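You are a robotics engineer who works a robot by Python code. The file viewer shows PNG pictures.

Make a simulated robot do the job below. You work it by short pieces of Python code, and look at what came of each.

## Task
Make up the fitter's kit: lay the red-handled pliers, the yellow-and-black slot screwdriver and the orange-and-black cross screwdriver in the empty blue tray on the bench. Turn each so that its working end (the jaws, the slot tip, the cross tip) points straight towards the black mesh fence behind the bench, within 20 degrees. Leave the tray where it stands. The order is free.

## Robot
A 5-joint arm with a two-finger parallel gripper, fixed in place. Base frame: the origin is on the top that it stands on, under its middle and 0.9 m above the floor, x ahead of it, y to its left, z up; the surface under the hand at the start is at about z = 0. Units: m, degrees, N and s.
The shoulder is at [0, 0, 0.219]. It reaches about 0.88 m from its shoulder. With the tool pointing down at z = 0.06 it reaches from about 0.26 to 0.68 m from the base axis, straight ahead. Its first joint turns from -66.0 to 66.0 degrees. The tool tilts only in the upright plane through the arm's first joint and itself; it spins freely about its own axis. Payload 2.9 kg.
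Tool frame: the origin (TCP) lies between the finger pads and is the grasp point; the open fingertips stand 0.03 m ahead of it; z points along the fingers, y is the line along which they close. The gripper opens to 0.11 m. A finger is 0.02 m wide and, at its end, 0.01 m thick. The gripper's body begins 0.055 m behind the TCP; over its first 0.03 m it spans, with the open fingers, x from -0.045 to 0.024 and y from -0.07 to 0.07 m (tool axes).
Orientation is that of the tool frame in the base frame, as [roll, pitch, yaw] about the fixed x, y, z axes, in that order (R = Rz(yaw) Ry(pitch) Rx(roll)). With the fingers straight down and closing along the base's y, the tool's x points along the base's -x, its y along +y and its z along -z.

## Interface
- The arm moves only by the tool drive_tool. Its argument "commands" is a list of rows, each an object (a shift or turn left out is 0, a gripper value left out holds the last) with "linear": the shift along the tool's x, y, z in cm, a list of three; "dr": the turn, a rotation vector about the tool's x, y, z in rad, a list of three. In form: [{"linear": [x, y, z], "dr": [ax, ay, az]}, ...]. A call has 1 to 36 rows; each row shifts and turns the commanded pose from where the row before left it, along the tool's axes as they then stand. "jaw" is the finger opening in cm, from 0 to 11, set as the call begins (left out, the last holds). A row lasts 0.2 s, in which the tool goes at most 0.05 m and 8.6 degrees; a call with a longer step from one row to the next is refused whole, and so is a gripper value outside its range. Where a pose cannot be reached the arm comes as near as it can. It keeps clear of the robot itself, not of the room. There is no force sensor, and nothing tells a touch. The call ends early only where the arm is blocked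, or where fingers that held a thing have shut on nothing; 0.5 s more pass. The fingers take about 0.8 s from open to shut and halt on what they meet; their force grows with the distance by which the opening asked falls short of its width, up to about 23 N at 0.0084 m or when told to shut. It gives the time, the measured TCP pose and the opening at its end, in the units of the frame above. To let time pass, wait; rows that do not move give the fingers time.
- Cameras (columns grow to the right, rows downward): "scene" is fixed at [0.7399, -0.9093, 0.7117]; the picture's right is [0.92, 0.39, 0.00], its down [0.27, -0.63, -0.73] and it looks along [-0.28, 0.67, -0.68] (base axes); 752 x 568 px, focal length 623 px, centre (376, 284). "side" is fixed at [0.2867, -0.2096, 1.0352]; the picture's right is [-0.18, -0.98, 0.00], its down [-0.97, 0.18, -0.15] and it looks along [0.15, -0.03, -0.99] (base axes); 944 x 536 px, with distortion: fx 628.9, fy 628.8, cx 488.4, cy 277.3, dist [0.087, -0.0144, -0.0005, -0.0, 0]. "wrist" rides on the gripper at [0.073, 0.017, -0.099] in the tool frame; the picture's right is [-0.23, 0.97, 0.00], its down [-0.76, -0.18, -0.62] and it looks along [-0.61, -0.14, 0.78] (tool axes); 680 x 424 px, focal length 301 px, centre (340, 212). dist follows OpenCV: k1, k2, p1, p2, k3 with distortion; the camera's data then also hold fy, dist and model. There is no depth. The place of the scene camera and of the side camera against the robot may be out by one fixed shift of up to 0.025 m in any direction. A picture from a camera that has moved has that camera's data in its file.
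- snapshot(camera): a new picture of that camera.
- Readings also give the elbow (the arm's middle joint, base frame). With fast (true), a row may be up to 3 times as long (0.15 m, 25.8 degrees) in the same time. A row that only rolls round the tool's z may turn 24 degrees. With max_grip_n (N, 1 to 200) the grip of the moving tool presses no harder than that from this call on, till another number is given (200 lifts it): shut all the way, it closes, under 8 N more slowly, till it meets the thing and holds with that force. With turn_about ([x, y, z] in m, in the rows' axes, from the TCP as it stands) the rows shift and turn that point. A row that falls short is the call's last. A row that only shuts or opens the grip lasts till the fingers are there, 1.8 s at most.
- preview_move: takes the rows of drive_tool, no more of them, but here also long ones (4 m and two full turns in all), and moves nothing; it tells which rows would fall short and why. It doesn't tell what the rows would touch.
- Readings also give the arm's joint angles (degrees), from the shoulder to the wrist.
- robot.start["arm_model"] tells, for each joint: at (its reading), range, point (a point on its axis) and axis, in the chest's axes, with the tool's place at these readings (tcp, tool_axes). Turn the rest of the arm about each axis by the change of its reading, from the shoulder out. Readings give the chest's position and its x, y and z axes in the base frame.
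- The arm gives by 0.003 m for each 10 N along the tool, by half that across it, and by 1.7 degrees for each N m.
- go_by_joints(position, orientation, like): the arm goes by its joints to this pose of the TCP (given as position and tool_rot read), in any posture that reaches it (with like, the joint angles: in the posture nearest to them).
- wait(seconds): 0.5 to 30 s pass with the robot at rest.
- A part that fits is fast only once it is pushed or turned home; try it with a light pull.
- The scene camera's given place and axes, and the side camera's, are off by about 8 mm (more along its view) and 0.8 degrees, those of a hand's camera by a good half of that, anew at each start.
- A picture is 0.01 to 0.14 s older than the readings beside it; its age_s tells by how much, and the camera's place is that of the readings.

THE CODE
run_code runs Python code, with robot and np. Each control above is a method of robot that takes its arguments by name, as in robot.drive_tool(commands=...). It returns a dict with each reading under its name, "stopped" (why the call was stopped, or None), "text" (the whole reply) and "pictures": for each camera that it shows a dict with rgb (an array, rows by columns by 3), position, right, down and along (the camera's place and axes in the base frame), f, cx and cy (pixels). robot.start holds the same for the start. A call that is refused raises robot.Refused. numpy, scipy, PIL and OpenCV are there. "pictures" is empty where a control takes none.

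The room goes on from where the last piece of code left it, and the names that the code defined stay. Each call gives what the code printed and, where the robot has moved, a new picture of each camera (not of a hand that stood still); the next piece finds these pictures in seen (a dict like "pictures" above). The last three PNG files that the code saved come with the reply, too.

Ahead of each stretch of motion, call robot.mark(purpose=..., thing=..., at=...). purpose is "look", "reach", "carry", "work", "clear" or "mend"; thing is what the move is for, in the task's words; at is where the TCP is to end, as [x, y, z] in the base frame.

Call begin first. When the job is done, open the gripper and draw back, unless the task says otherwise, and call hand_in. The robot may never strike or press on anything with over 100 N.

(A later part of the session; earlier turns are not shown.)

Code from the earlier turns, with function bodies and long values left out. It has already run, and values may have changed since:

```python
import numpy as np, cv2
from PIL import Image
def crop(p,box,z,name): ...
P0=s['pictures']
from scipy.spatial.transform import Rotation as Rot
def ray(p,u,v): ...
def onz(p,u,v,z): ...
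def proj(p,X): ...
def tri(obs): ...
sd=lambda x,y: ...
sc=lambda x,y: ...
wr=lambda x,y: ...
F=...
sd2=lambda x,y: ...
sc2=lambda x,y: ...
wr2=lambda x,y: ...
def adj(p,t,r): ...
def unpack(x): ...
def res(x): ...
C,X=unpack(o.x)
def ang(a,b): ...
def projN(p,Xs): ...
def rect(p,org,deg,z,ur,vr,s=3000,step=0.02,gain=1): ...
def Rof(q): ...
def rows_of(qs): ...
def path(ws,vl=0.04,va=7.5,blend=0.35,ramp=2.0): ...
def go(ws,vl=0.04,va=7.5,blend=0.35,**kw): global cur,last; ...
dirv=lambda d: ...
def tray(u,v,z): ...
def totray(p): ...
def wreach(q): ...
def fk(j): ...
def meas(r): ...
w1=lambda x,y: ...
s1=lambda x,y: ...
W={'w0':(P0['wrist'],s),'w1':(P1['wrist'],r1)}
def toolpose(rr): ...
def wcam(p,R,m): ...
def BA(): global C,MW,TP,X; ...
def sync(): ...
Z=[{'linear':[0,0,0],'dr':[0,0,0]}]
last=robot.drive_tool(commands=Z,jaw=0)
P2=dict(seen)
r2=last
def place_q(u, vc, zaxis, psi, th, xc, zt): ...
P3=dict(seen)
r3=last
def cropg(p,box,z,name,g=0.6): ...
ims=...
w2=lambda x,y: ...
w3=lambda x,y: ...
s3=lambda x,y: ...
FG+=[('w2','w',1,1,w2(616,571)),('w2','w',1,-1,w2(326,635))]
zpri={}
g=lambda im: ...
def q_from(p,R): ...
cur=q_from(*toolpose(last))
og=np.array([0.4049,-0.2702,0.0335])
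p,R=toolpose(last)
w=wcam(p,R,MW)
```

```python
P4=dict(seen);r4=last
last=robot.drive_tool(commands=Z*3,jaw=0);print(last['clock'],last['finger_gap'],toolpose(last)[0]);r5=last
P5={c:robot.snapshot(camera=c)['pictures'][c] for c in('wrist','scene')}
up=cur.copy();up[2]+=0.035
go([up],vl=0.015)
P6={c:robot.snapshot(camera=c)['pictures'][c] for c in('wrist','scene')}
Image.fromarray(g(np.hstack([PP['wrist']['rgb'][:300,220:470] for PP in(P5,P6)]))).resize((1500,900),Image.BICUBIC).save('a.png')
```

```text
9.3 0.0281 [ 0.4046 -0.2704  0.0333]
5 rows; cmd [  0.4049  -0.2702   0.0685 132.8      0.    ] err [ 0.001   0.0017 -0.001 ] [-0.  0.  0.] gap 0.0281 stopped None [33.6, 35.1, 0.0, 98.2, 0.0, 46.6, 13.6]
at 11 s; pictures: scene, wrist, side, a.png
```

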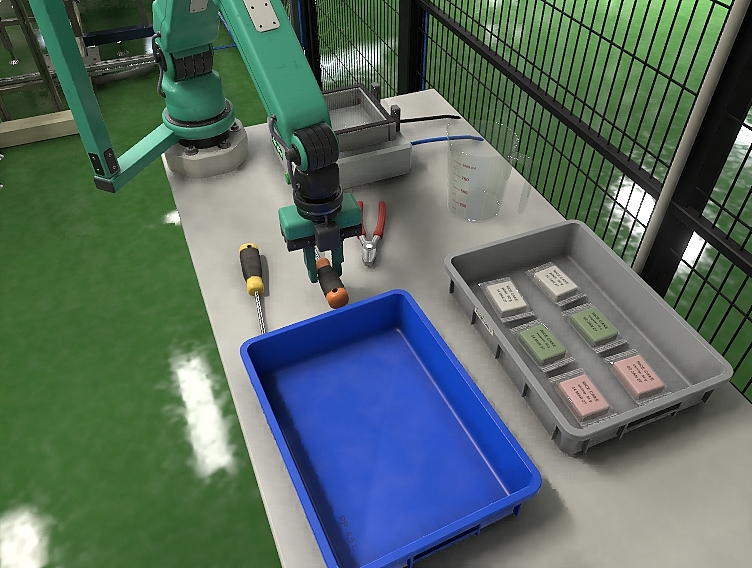

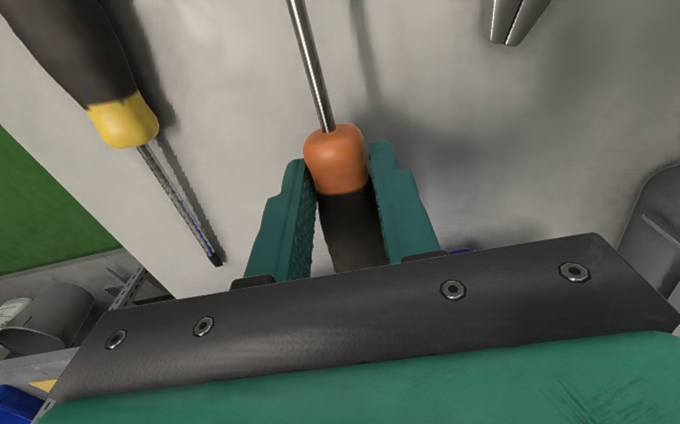

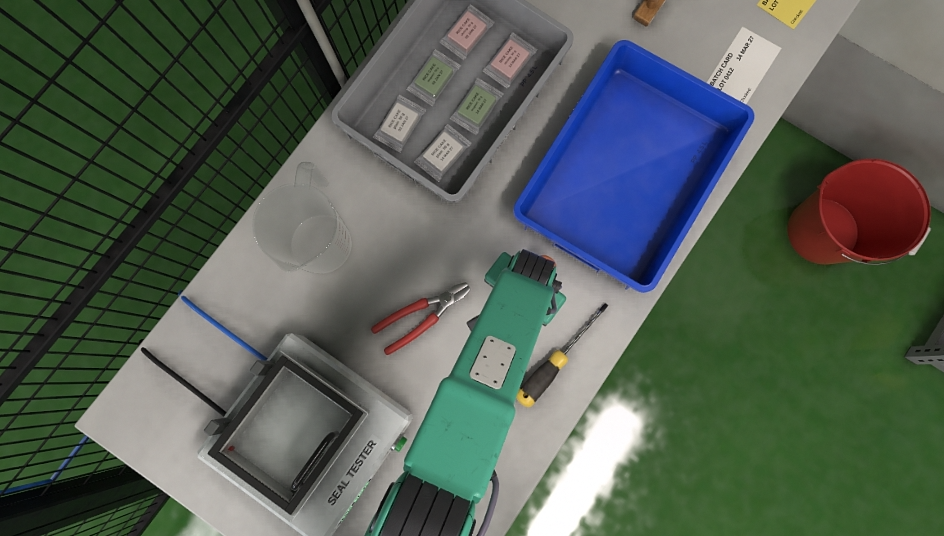

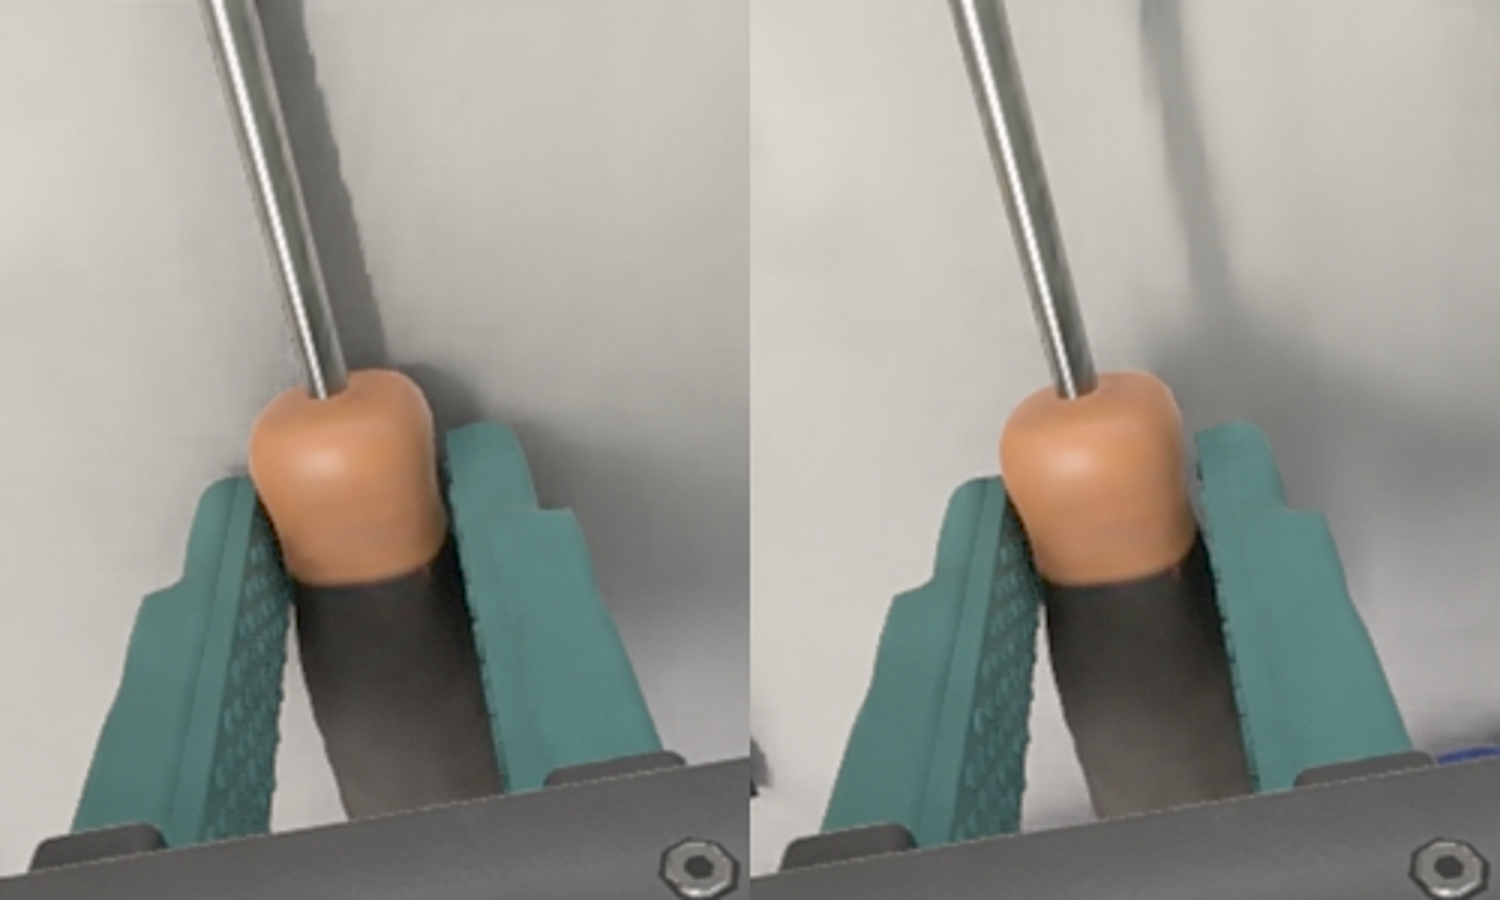

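```python
TC=np.array([0.5837,-0.4856,0.07]);TA=-41.95
qo=place_q(0.008,0,0.028,45,25,0.025,0.0185);print(qo,wreach(qo))
R=Rof(qo)
for n,pt in dict(rear=[-.077,0,.015],tip=[.127,0,.026],f1=[0,.028,.03],f2=[0,-.028,.03]).items():print(n,totray(qo[:3]+R@pt))
qh=qo.copy();qh[:3]+=-0.012*dirv(TA);qh[2]=0.115
robot.mark(purpose='carry',thing='orange-and-black cross screwdriver',at=qo[:3].tolist())
up=cur.copy();up[2]=0.15
mid=qh.copy();mid[:3]+=-0.02*dirv(TA);mid[2]=0.15;mid[3]=50;mid[4]=23
go([up,mid,qh],blend=.45,vl=0.03,va=7)
print(totray(toolpose(last)[0]),totray(cur[:3]))
```

```text
[ 0.5671 -0.5043  0.0448 45.     25.    ] 0.6740219083456609
rear [ 0.0028 -0.1019  0.0293]
tip [0.0172 0.1019 0.0243]
f1 [ 0.0382 -0.0264  0.0294]
f2 [-0.0125 -0.0234  0.0058]
18 rows; cmd [ 0.5582 -0.4963  0.115  45.     25.    ] err [ 0.0009 -0.0002 -0.0003] [ 0.1013 -0.0127 -0.0125] gap 0.0281 stopped None [41.6, 66.4, 0.0, 33.8, 0.0, 54.9, 93.5]
[-0.0111 -0.0245  0.1147] [-0.0118 -0.025   0.115 ]
at 15 s; pictures: scene, wrist, side
```

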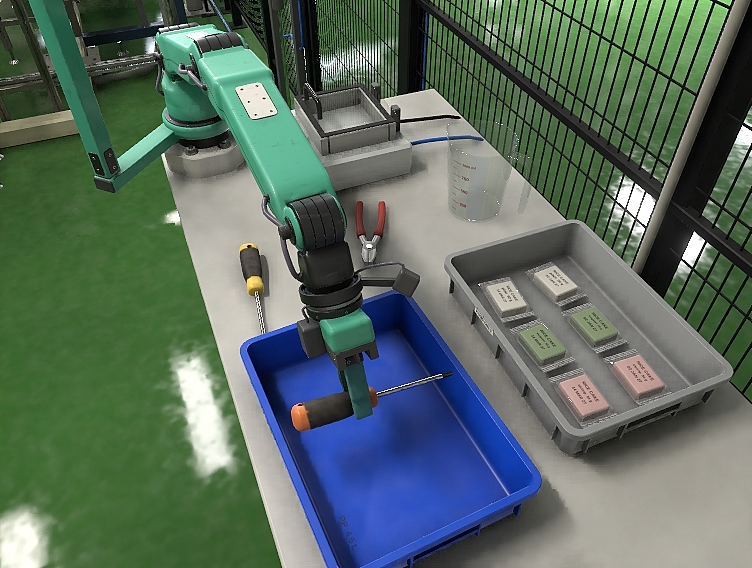

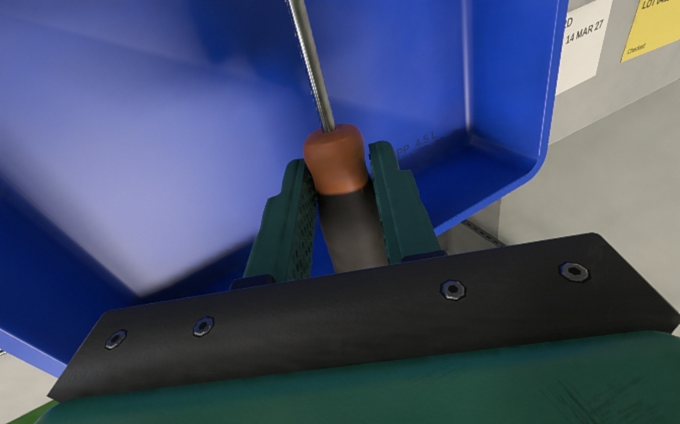

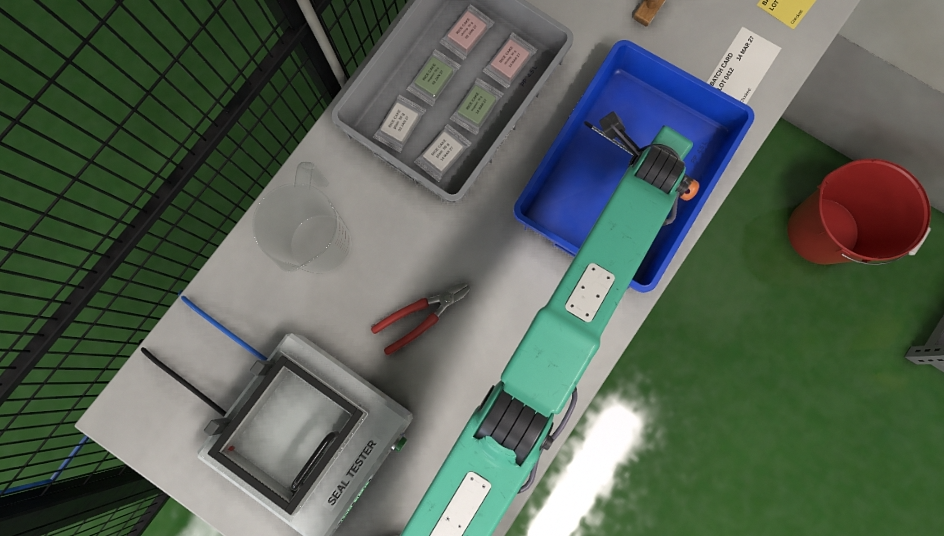

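```python
P7=dict(seen);r7=last
def cam(c,PP=None):
    d=dict(C[c]);d['rgb']=(PP or seen)[c]['rgb'];return d
crop(seen['side'],(560,100,730,220),7,'a.png')
crop(seen['scene'],(270,350,480,450),6,'b.png')
Image.fromarray(np.hstack([rect(cam('side'),TC,TA,z,(-.06,.06),(-.14,.14),s=4000,step=.01,gain=1.3) for z in(.07,.098)])).save('c.png')
```

```text
at 15 s; pictures: a.png, b.png, c.png
```

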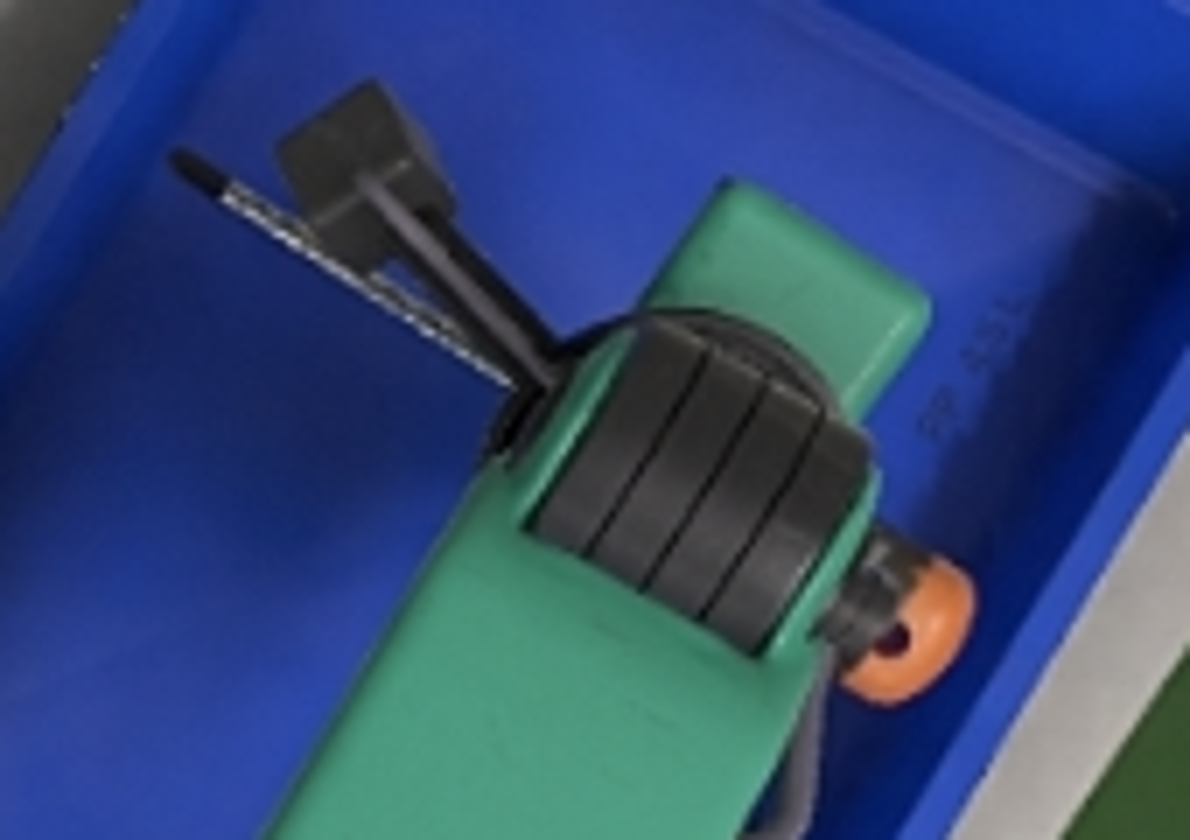

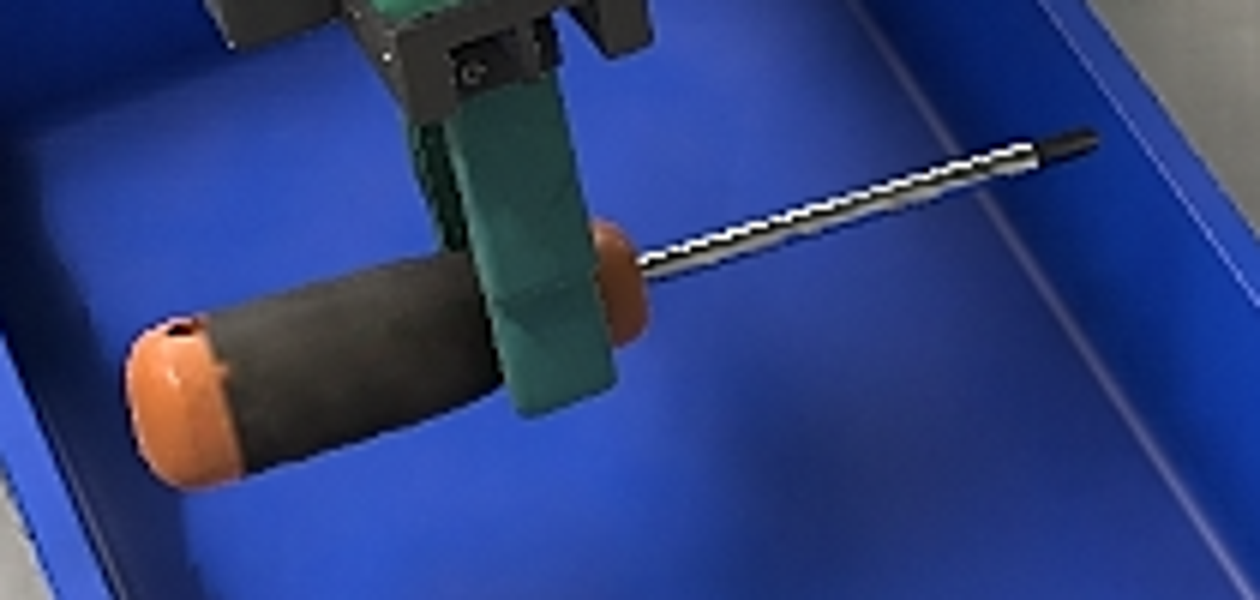

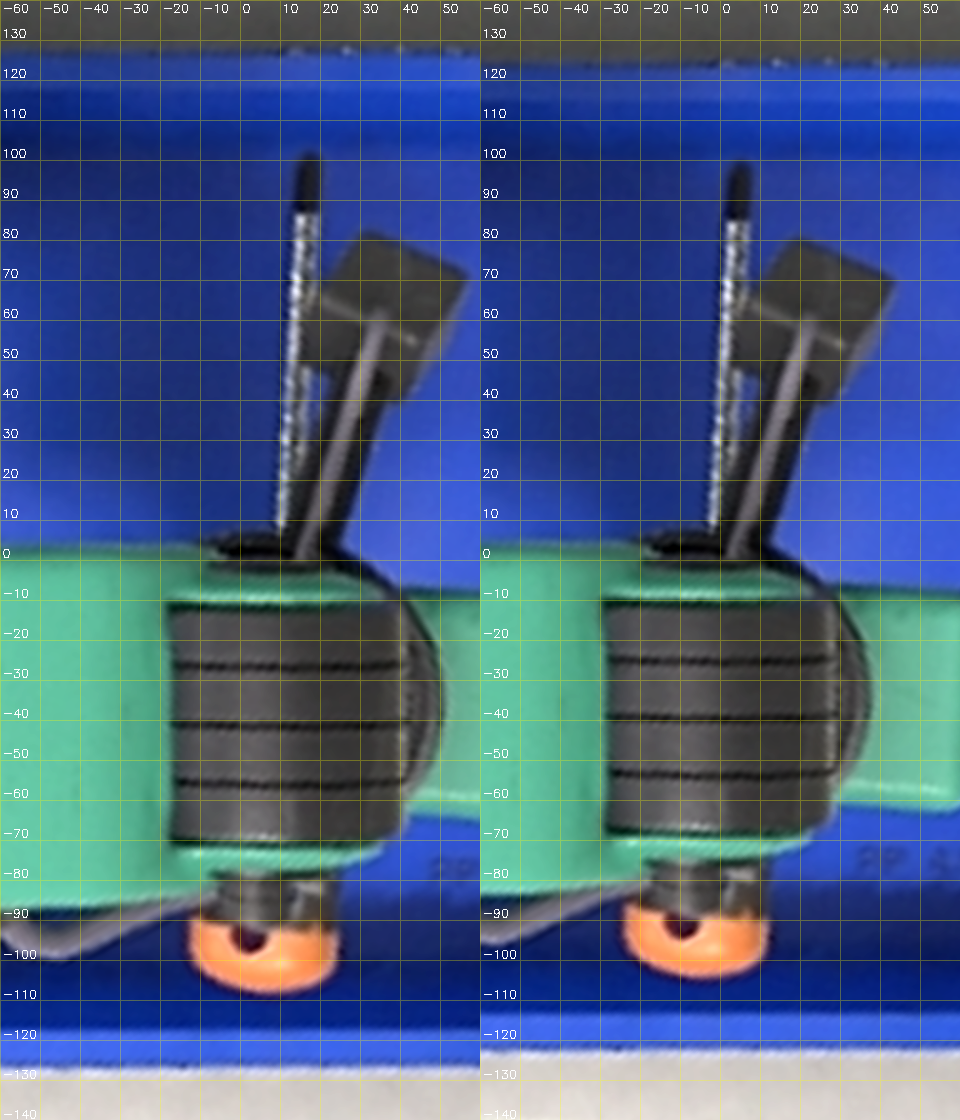

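```python
p,R=toolpose(r7);w7=wcam(p,R,MW);w7['rgb']=P7['wrist']['rgb']
rowsim=[]
for z in(0.001,0.004,0.007):
    ims=[]
    for c in(cam('side',P0),cam('scene',P0),w7):
        im=rect(c,TC,TA,z,(.06,.14),(-.115,-.07),s=6000,step=.01);ims.append(g(im))
    rowsim.append(np.hstack(ims))
Image.fromarray(np.vstack(rowsim)).save('a.png')
t=tri([(C['side'],560+170/7,100+153/7),(C['scene'],270+1100/6,350+137/6)]);print(t,totray(t[0]),R.T@(t[0]-p))
t=tri([(C['side'],560+892/7,100+640/7),(C['scene'],270+181/6,350+328/6)]);print(t,totray(t[0]),R.T@(t[0]-p))
```

```text
(array([ 0.6566, -0.4162,  0.0923]), array([0.0002, 0.0002])) [0.0079 0.1004 0.0923] [0.125  0.0008 0.0287]
(array([ 0.5117, -0.5414,  0.113 ]), array([0.0005, 0.0005])) [-0.0162 -0.0896  0.113 ] [-0.0653 -0.0018 -0.0008]
at 15 s; pictures: a.png
```

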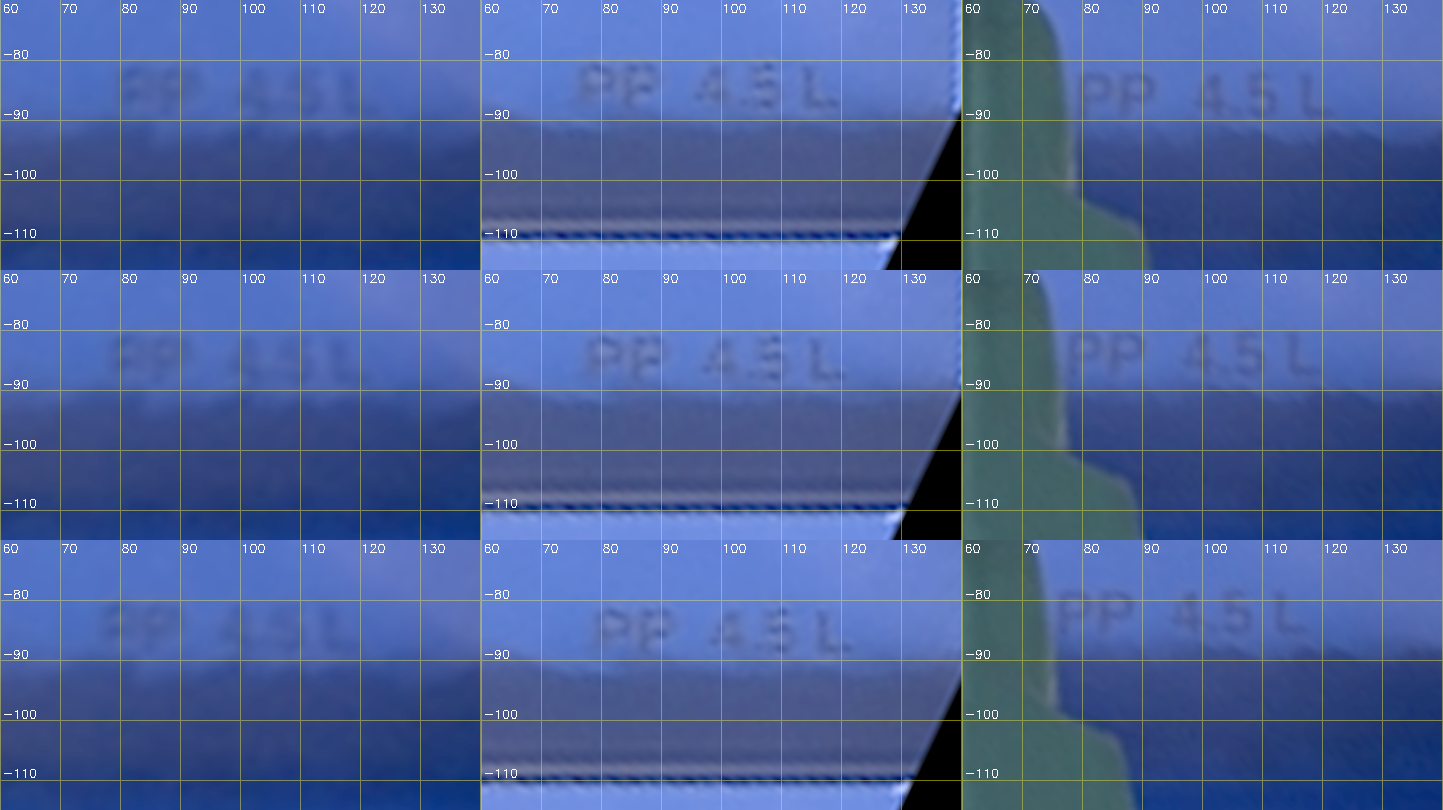

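```python
qo[:3]+=0.002*dirv(TA+90);qo[2]=0.0435
robot.mark(purpose='carry',thing='orange-and-black cross screwdriver',at=qo[:3].tolist())
go([qo],vl=0.018)
print(totray(toolpose(last)[0]))
if last['stopped'] is None:
    robot.mark(purpose='clear',thing='orange-and-black cross screwdriver',at=qo[:3].tolist())
    last=robot.drive_tool(commands=Z*3,jaw=4.0);print(last['finger_gap'],totray(toolpose(last)[0]))
```

```text
7 rows; cmd [ 0.5685 -0.5028  0.0435 45.     25.    ] err [ 0.0009 -0.0009 -0.0005] [ 0.0551  0.0283 -0.0262] gap 0.0281 stopped None [41.5, 76.1, 0.0, 26.6, 0.0, 52.2, 93.5]
[ 0.0016 -0.023   0.0436]
0.0396 [ 0.0013 -0.0231  0.0434]
at 18 s; pictures: scene, wrist, side
```

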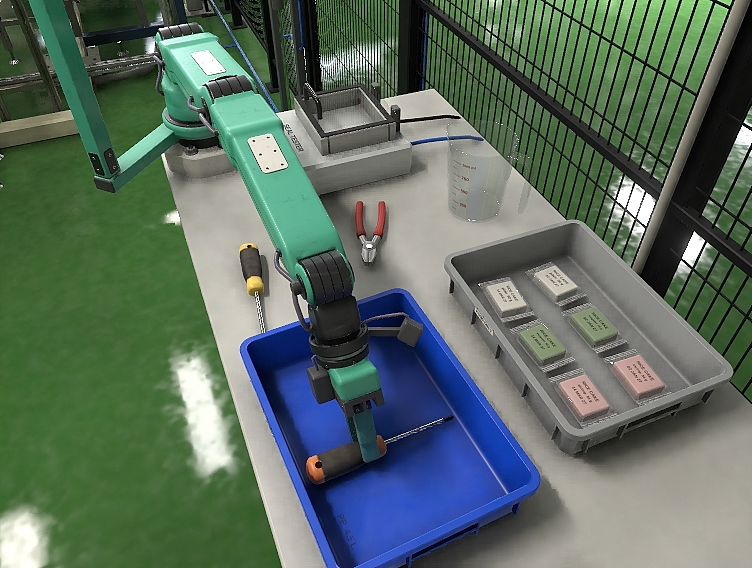

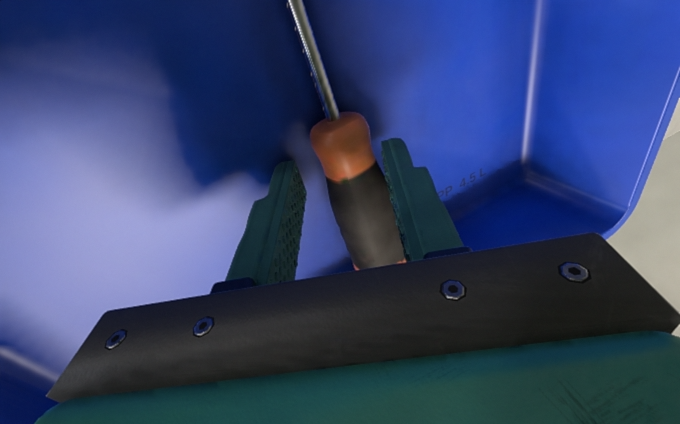

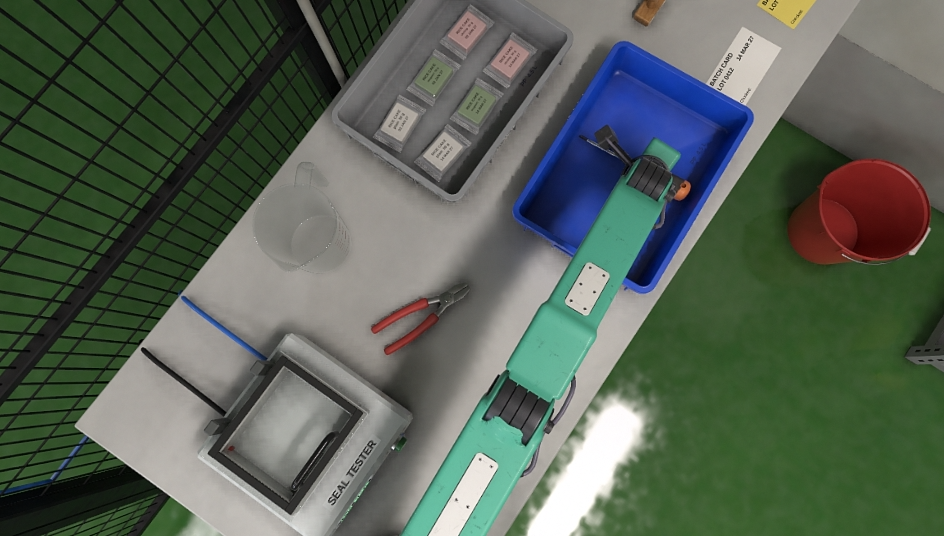

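```python
P8=dict(seen);r8=last
ya=ang(X['y_hole'],X['y_tip']);yg=X['y_neck']-0.025*dirv(ya);yg[2]=0.0335;print(ya,yg)
robot.mark(purpose='reach',thing='yellow-and-black slot screwdriver',at=yg.tolist())
up=cur.copy();up[:3]+=-0.025*dirv(TA);up[2]=0.16
pre=np.r_[yg[:2],0.09,ya+180,0]
mid=pre.copy();mid[:3]+=0.03*dirv(-40);mid[2]=0.15;mid[3]-=6
go([up,mid,pre],blend=.45,vl=0.035)
p,R=toolpose(last);print(p)
w=wcam(p,R,MW);w['rgb']=robot.snapshot(camera='wrist')['pictures']['wrist']['rgb']
Image.fromarray(g(rect(w,cur,ya+180,0.014,(-.14,.09),(-.04,.04),s=6000,step=.01))).save('a.png')
```

```text
-53.019617356769494 [ 0.2939 -0.3037  0.0335]
18 rows; cmd [  0.2939  -0.3037   0.09   126.9804   0.    ] err [-0.0017  0.0024  0.0002] [-0.0602  0.0799  0.0196] gap 0.0401 stopped None [45.8, 24.0, 0.0, 112.4, 0.0, 43.6, 7.2]
[ 0.2927 -0.3014  0.0904]
at 22 s; pictures: scene, wrist, side, a.png
```

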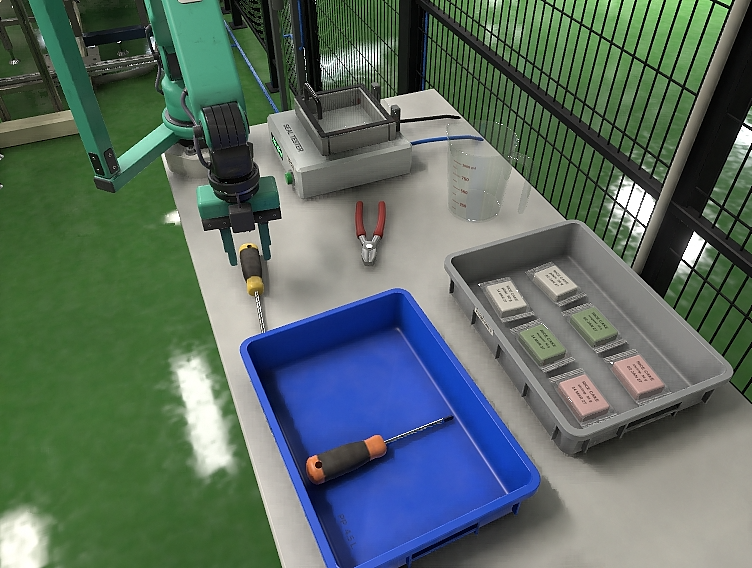

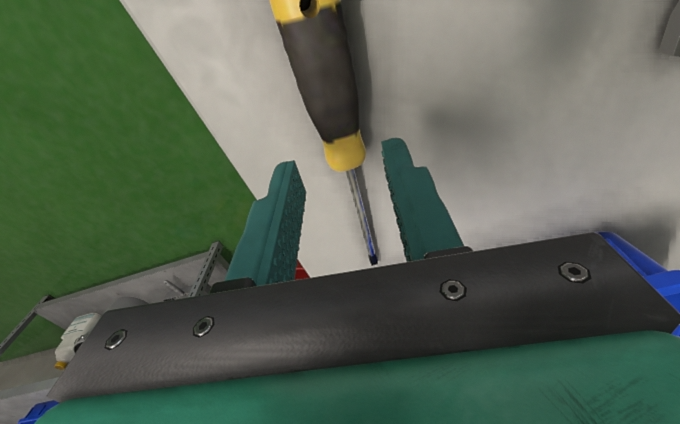

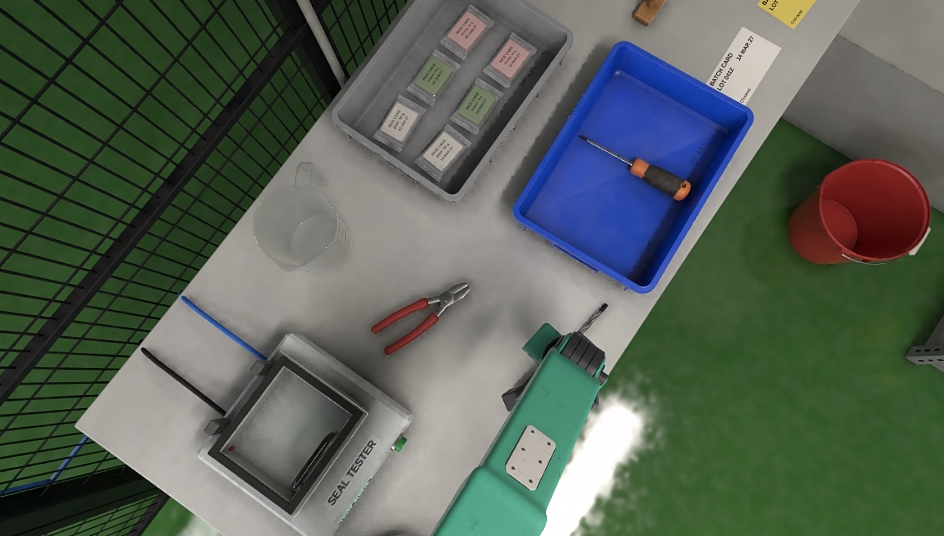

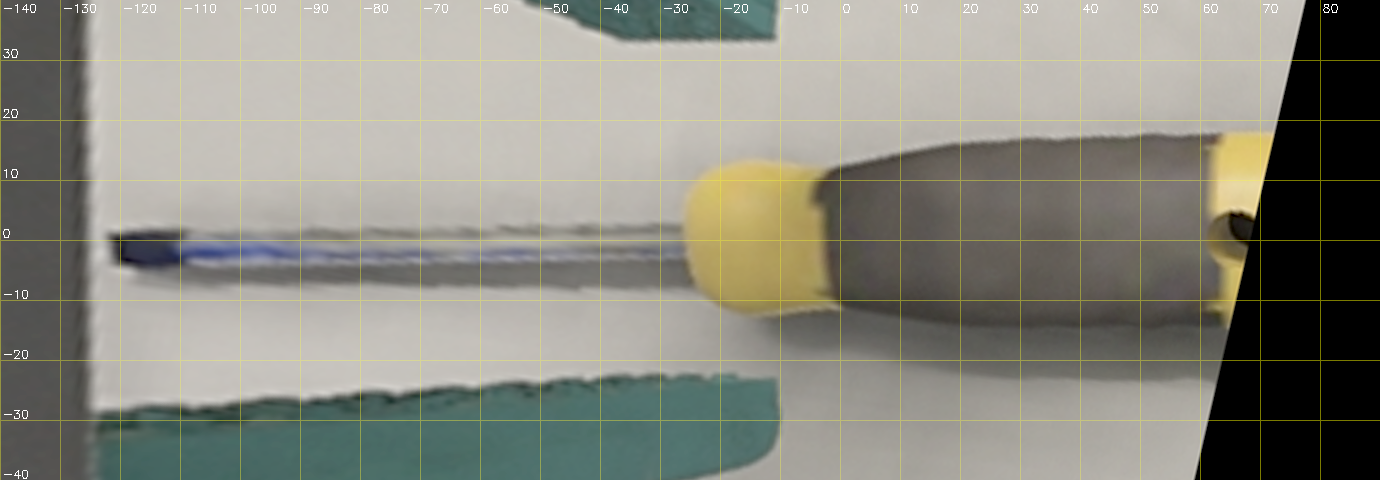

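```python
P9=dict(seen);r9=last
Image.fromarray(np.hstack([rect(cam('side',P9),TC,TA,z,(-.19,.07),(-.14,.14),s=3000,step=.02,gain=1.3) for z in(.07,.012)])).save('b.png')
go([np.r_[yg,ya+180.3,0]],vl=0.022,jaw=5.5)
last=robot.drive_tool(commands=Z*3,jaw=0);print(last['clock'],last['finger_gap'],toolpose(last)[0]);r10=last
P10={c:robot.snapshot(camera=c)['pictures'][c] for c in('wrist',)}
qy=place_q(-0.052,0,0.022,224,11,-0.0255,0.0185)
robot.mark(purpose='carry',thing='yellow-and-black slot screwdriver',at=qy[:3].tolist())
up=cur.copy();up[2]+=0.035
go([up],vl=0.015)
P11={c:robot.snapshot(camera=c)['pictures'][c] for c in('wrist',)}
Image.fromarray(g(np.hstack([PP['wrist']['rgb'][:300,220:470] for PP in(P10,P11)]))).resize((1500,900),Image.BICUBIC).save('a.png')
print(qy,wreach(qy))
```

```text
5 rows; cmd [  0.2939  -0.3037   0.0335 127.2804   0.    ] err [-0.0001 -0.      0.0003] [0.0187 0.1402 0.2197] gap 0.0552 stopped None [46.0, 31.4, 0.0, 112.9, 0.0, 35.8, 6.5]
24.4 0.0267 [ 0.2943 -0.3043  0.0338]
5 rows; cmd [  0.2939  -0.3037   0.0685 127.2804   0.    ] err [-0.001  -0.0009  0.0005] [0.0187 0.1402 0.2197] gap 0.0267 stopped None [45.9, 26.8, 0.0, 112.6, 0.0, 40.7, 6.5]
[  0.5254  -0.4674   0.0402 224.      11.    ] 0.6651121165907117
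at 26 s; pictures: scene, wrist, side, b.png, a.png
```

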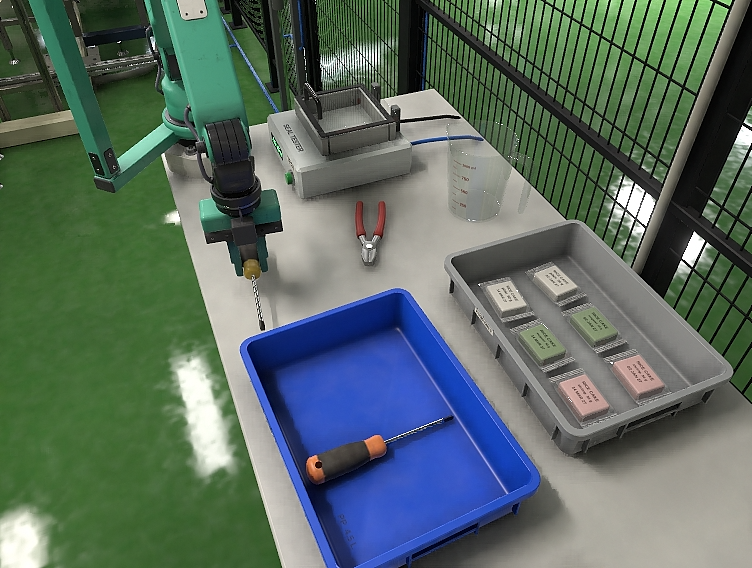

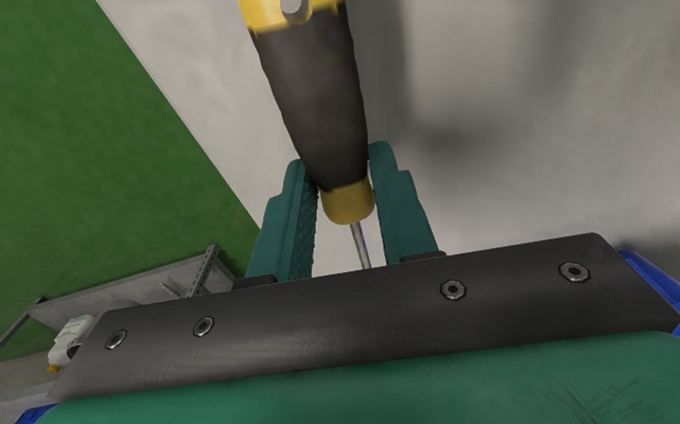

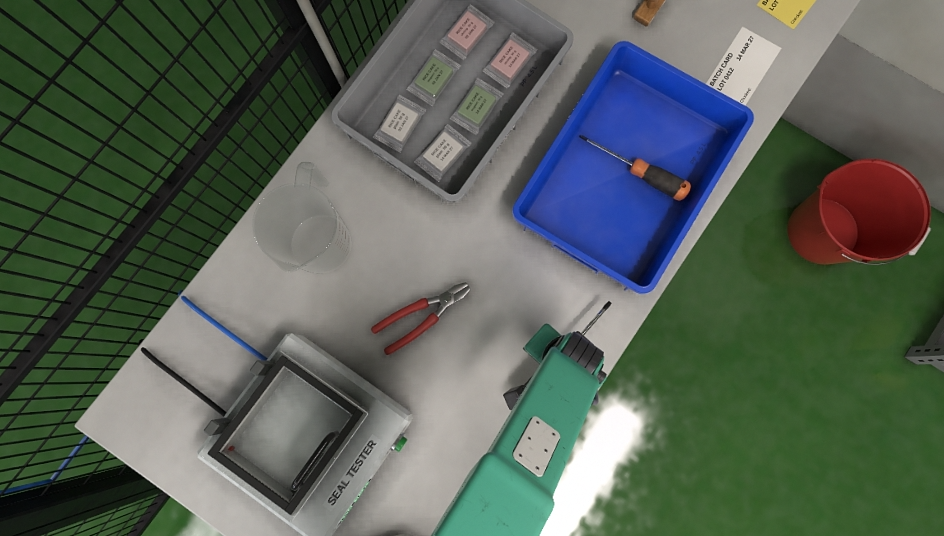

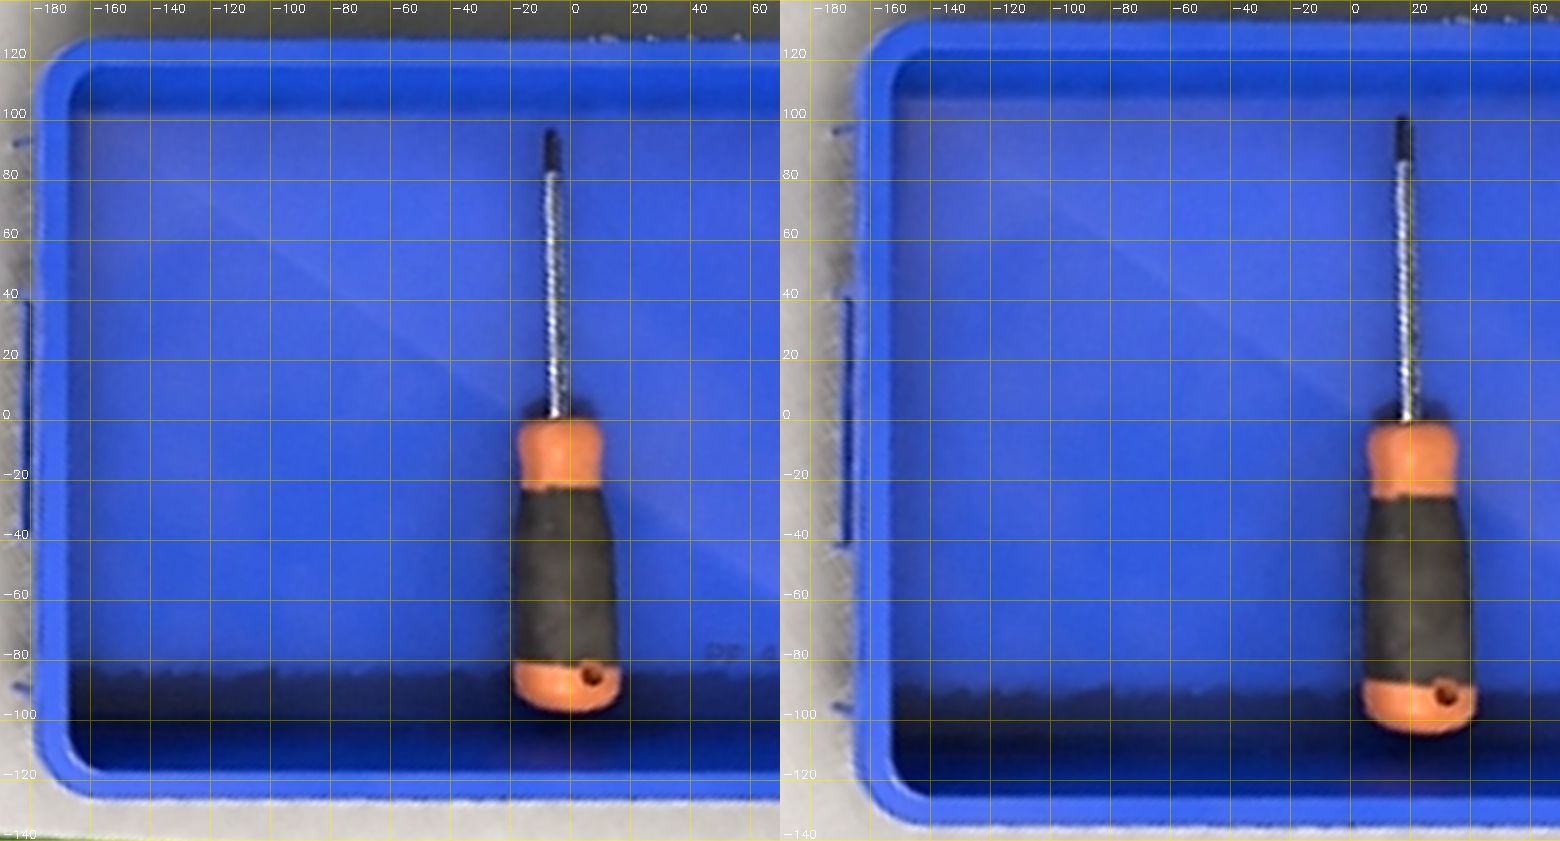

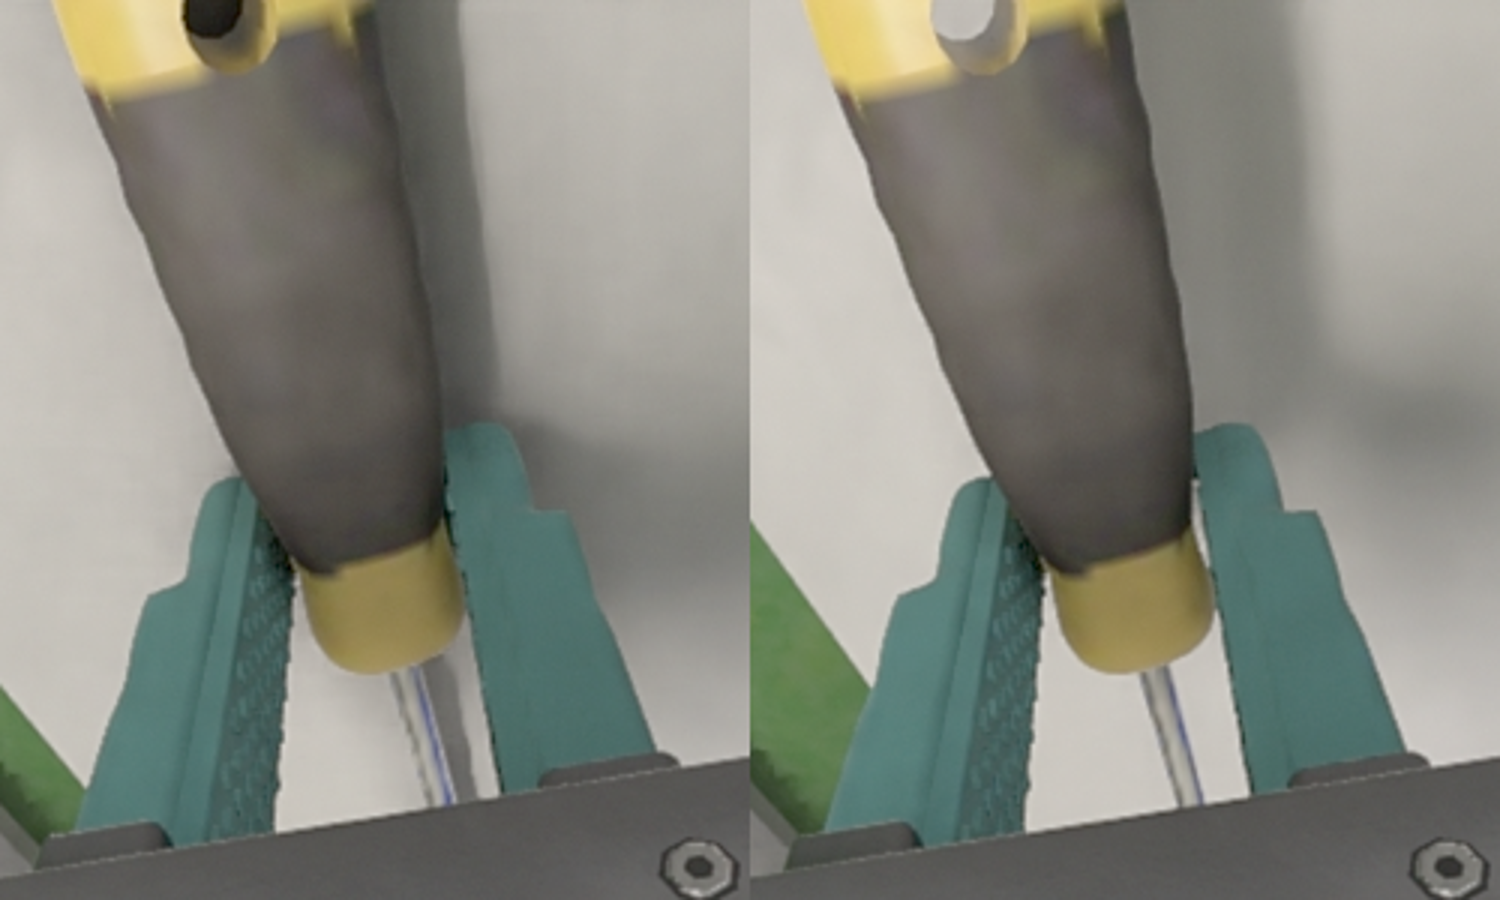

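```python
qy=place_q(-0.044,0,0.0235,224,12,-0.0255,0.0185);print(qy,wreach(qy))
qh=qy.copy();qh[:3]+=-0.008*dirv(TA);qh[2]=0.118;print(wreach(qh))
robot.mark(purpose='carry',thing='yellow-and-black slot screwdriver',at=qy[:3].tolist())
up=cur.copy();up[2]=0.15
mid=qh.copy();mid[:3]+=-0.02*dirv(TA);mid[2]=0.15;mid[3]-=5;mid[4]=11
go([up,mid,qh],blend=.4,vl=0.03,va=7)
p,R=toolpose(last);print(totray(p),totray(cur[:3]))
S={c:robot.snapshot(camera=c)['pictures'][c] for c in('side','scene')}
Image.fromarray(np.hstack([rect(cam('side',S),TC,TA,z,(-.10,.02),(-.14,.14),s=4000,step=.01,gain=1.3) for z in(.07,.098)])).save('c.png')
crop(S['scene'],(250,320,460,420),6,'b.png');crop(S['side'],(540,125,710,245),7,'a.png')
```

```text
[  0.5311  -0.4725   0.0416 224.      12.    ] 0.6693770625940981
0.6679792052539497
19 rows; cmd [  0.5251  -0.4672   0.118  224.      12.    ] err [-0.0008  0.0011 -0.0006] [ 0.0465  0.0477 -0.0935] gap 0.0267 stopped None [41.6, 64.7, 0.0, 34.2, 0.0, 69.2, -85.5]
[-0.0571 -0.025   0.1175] [-0.0558 -0.0255  0.118 ]
at 30 s; pictures: scene, wrist, side, c.png, b.png, a.png
```

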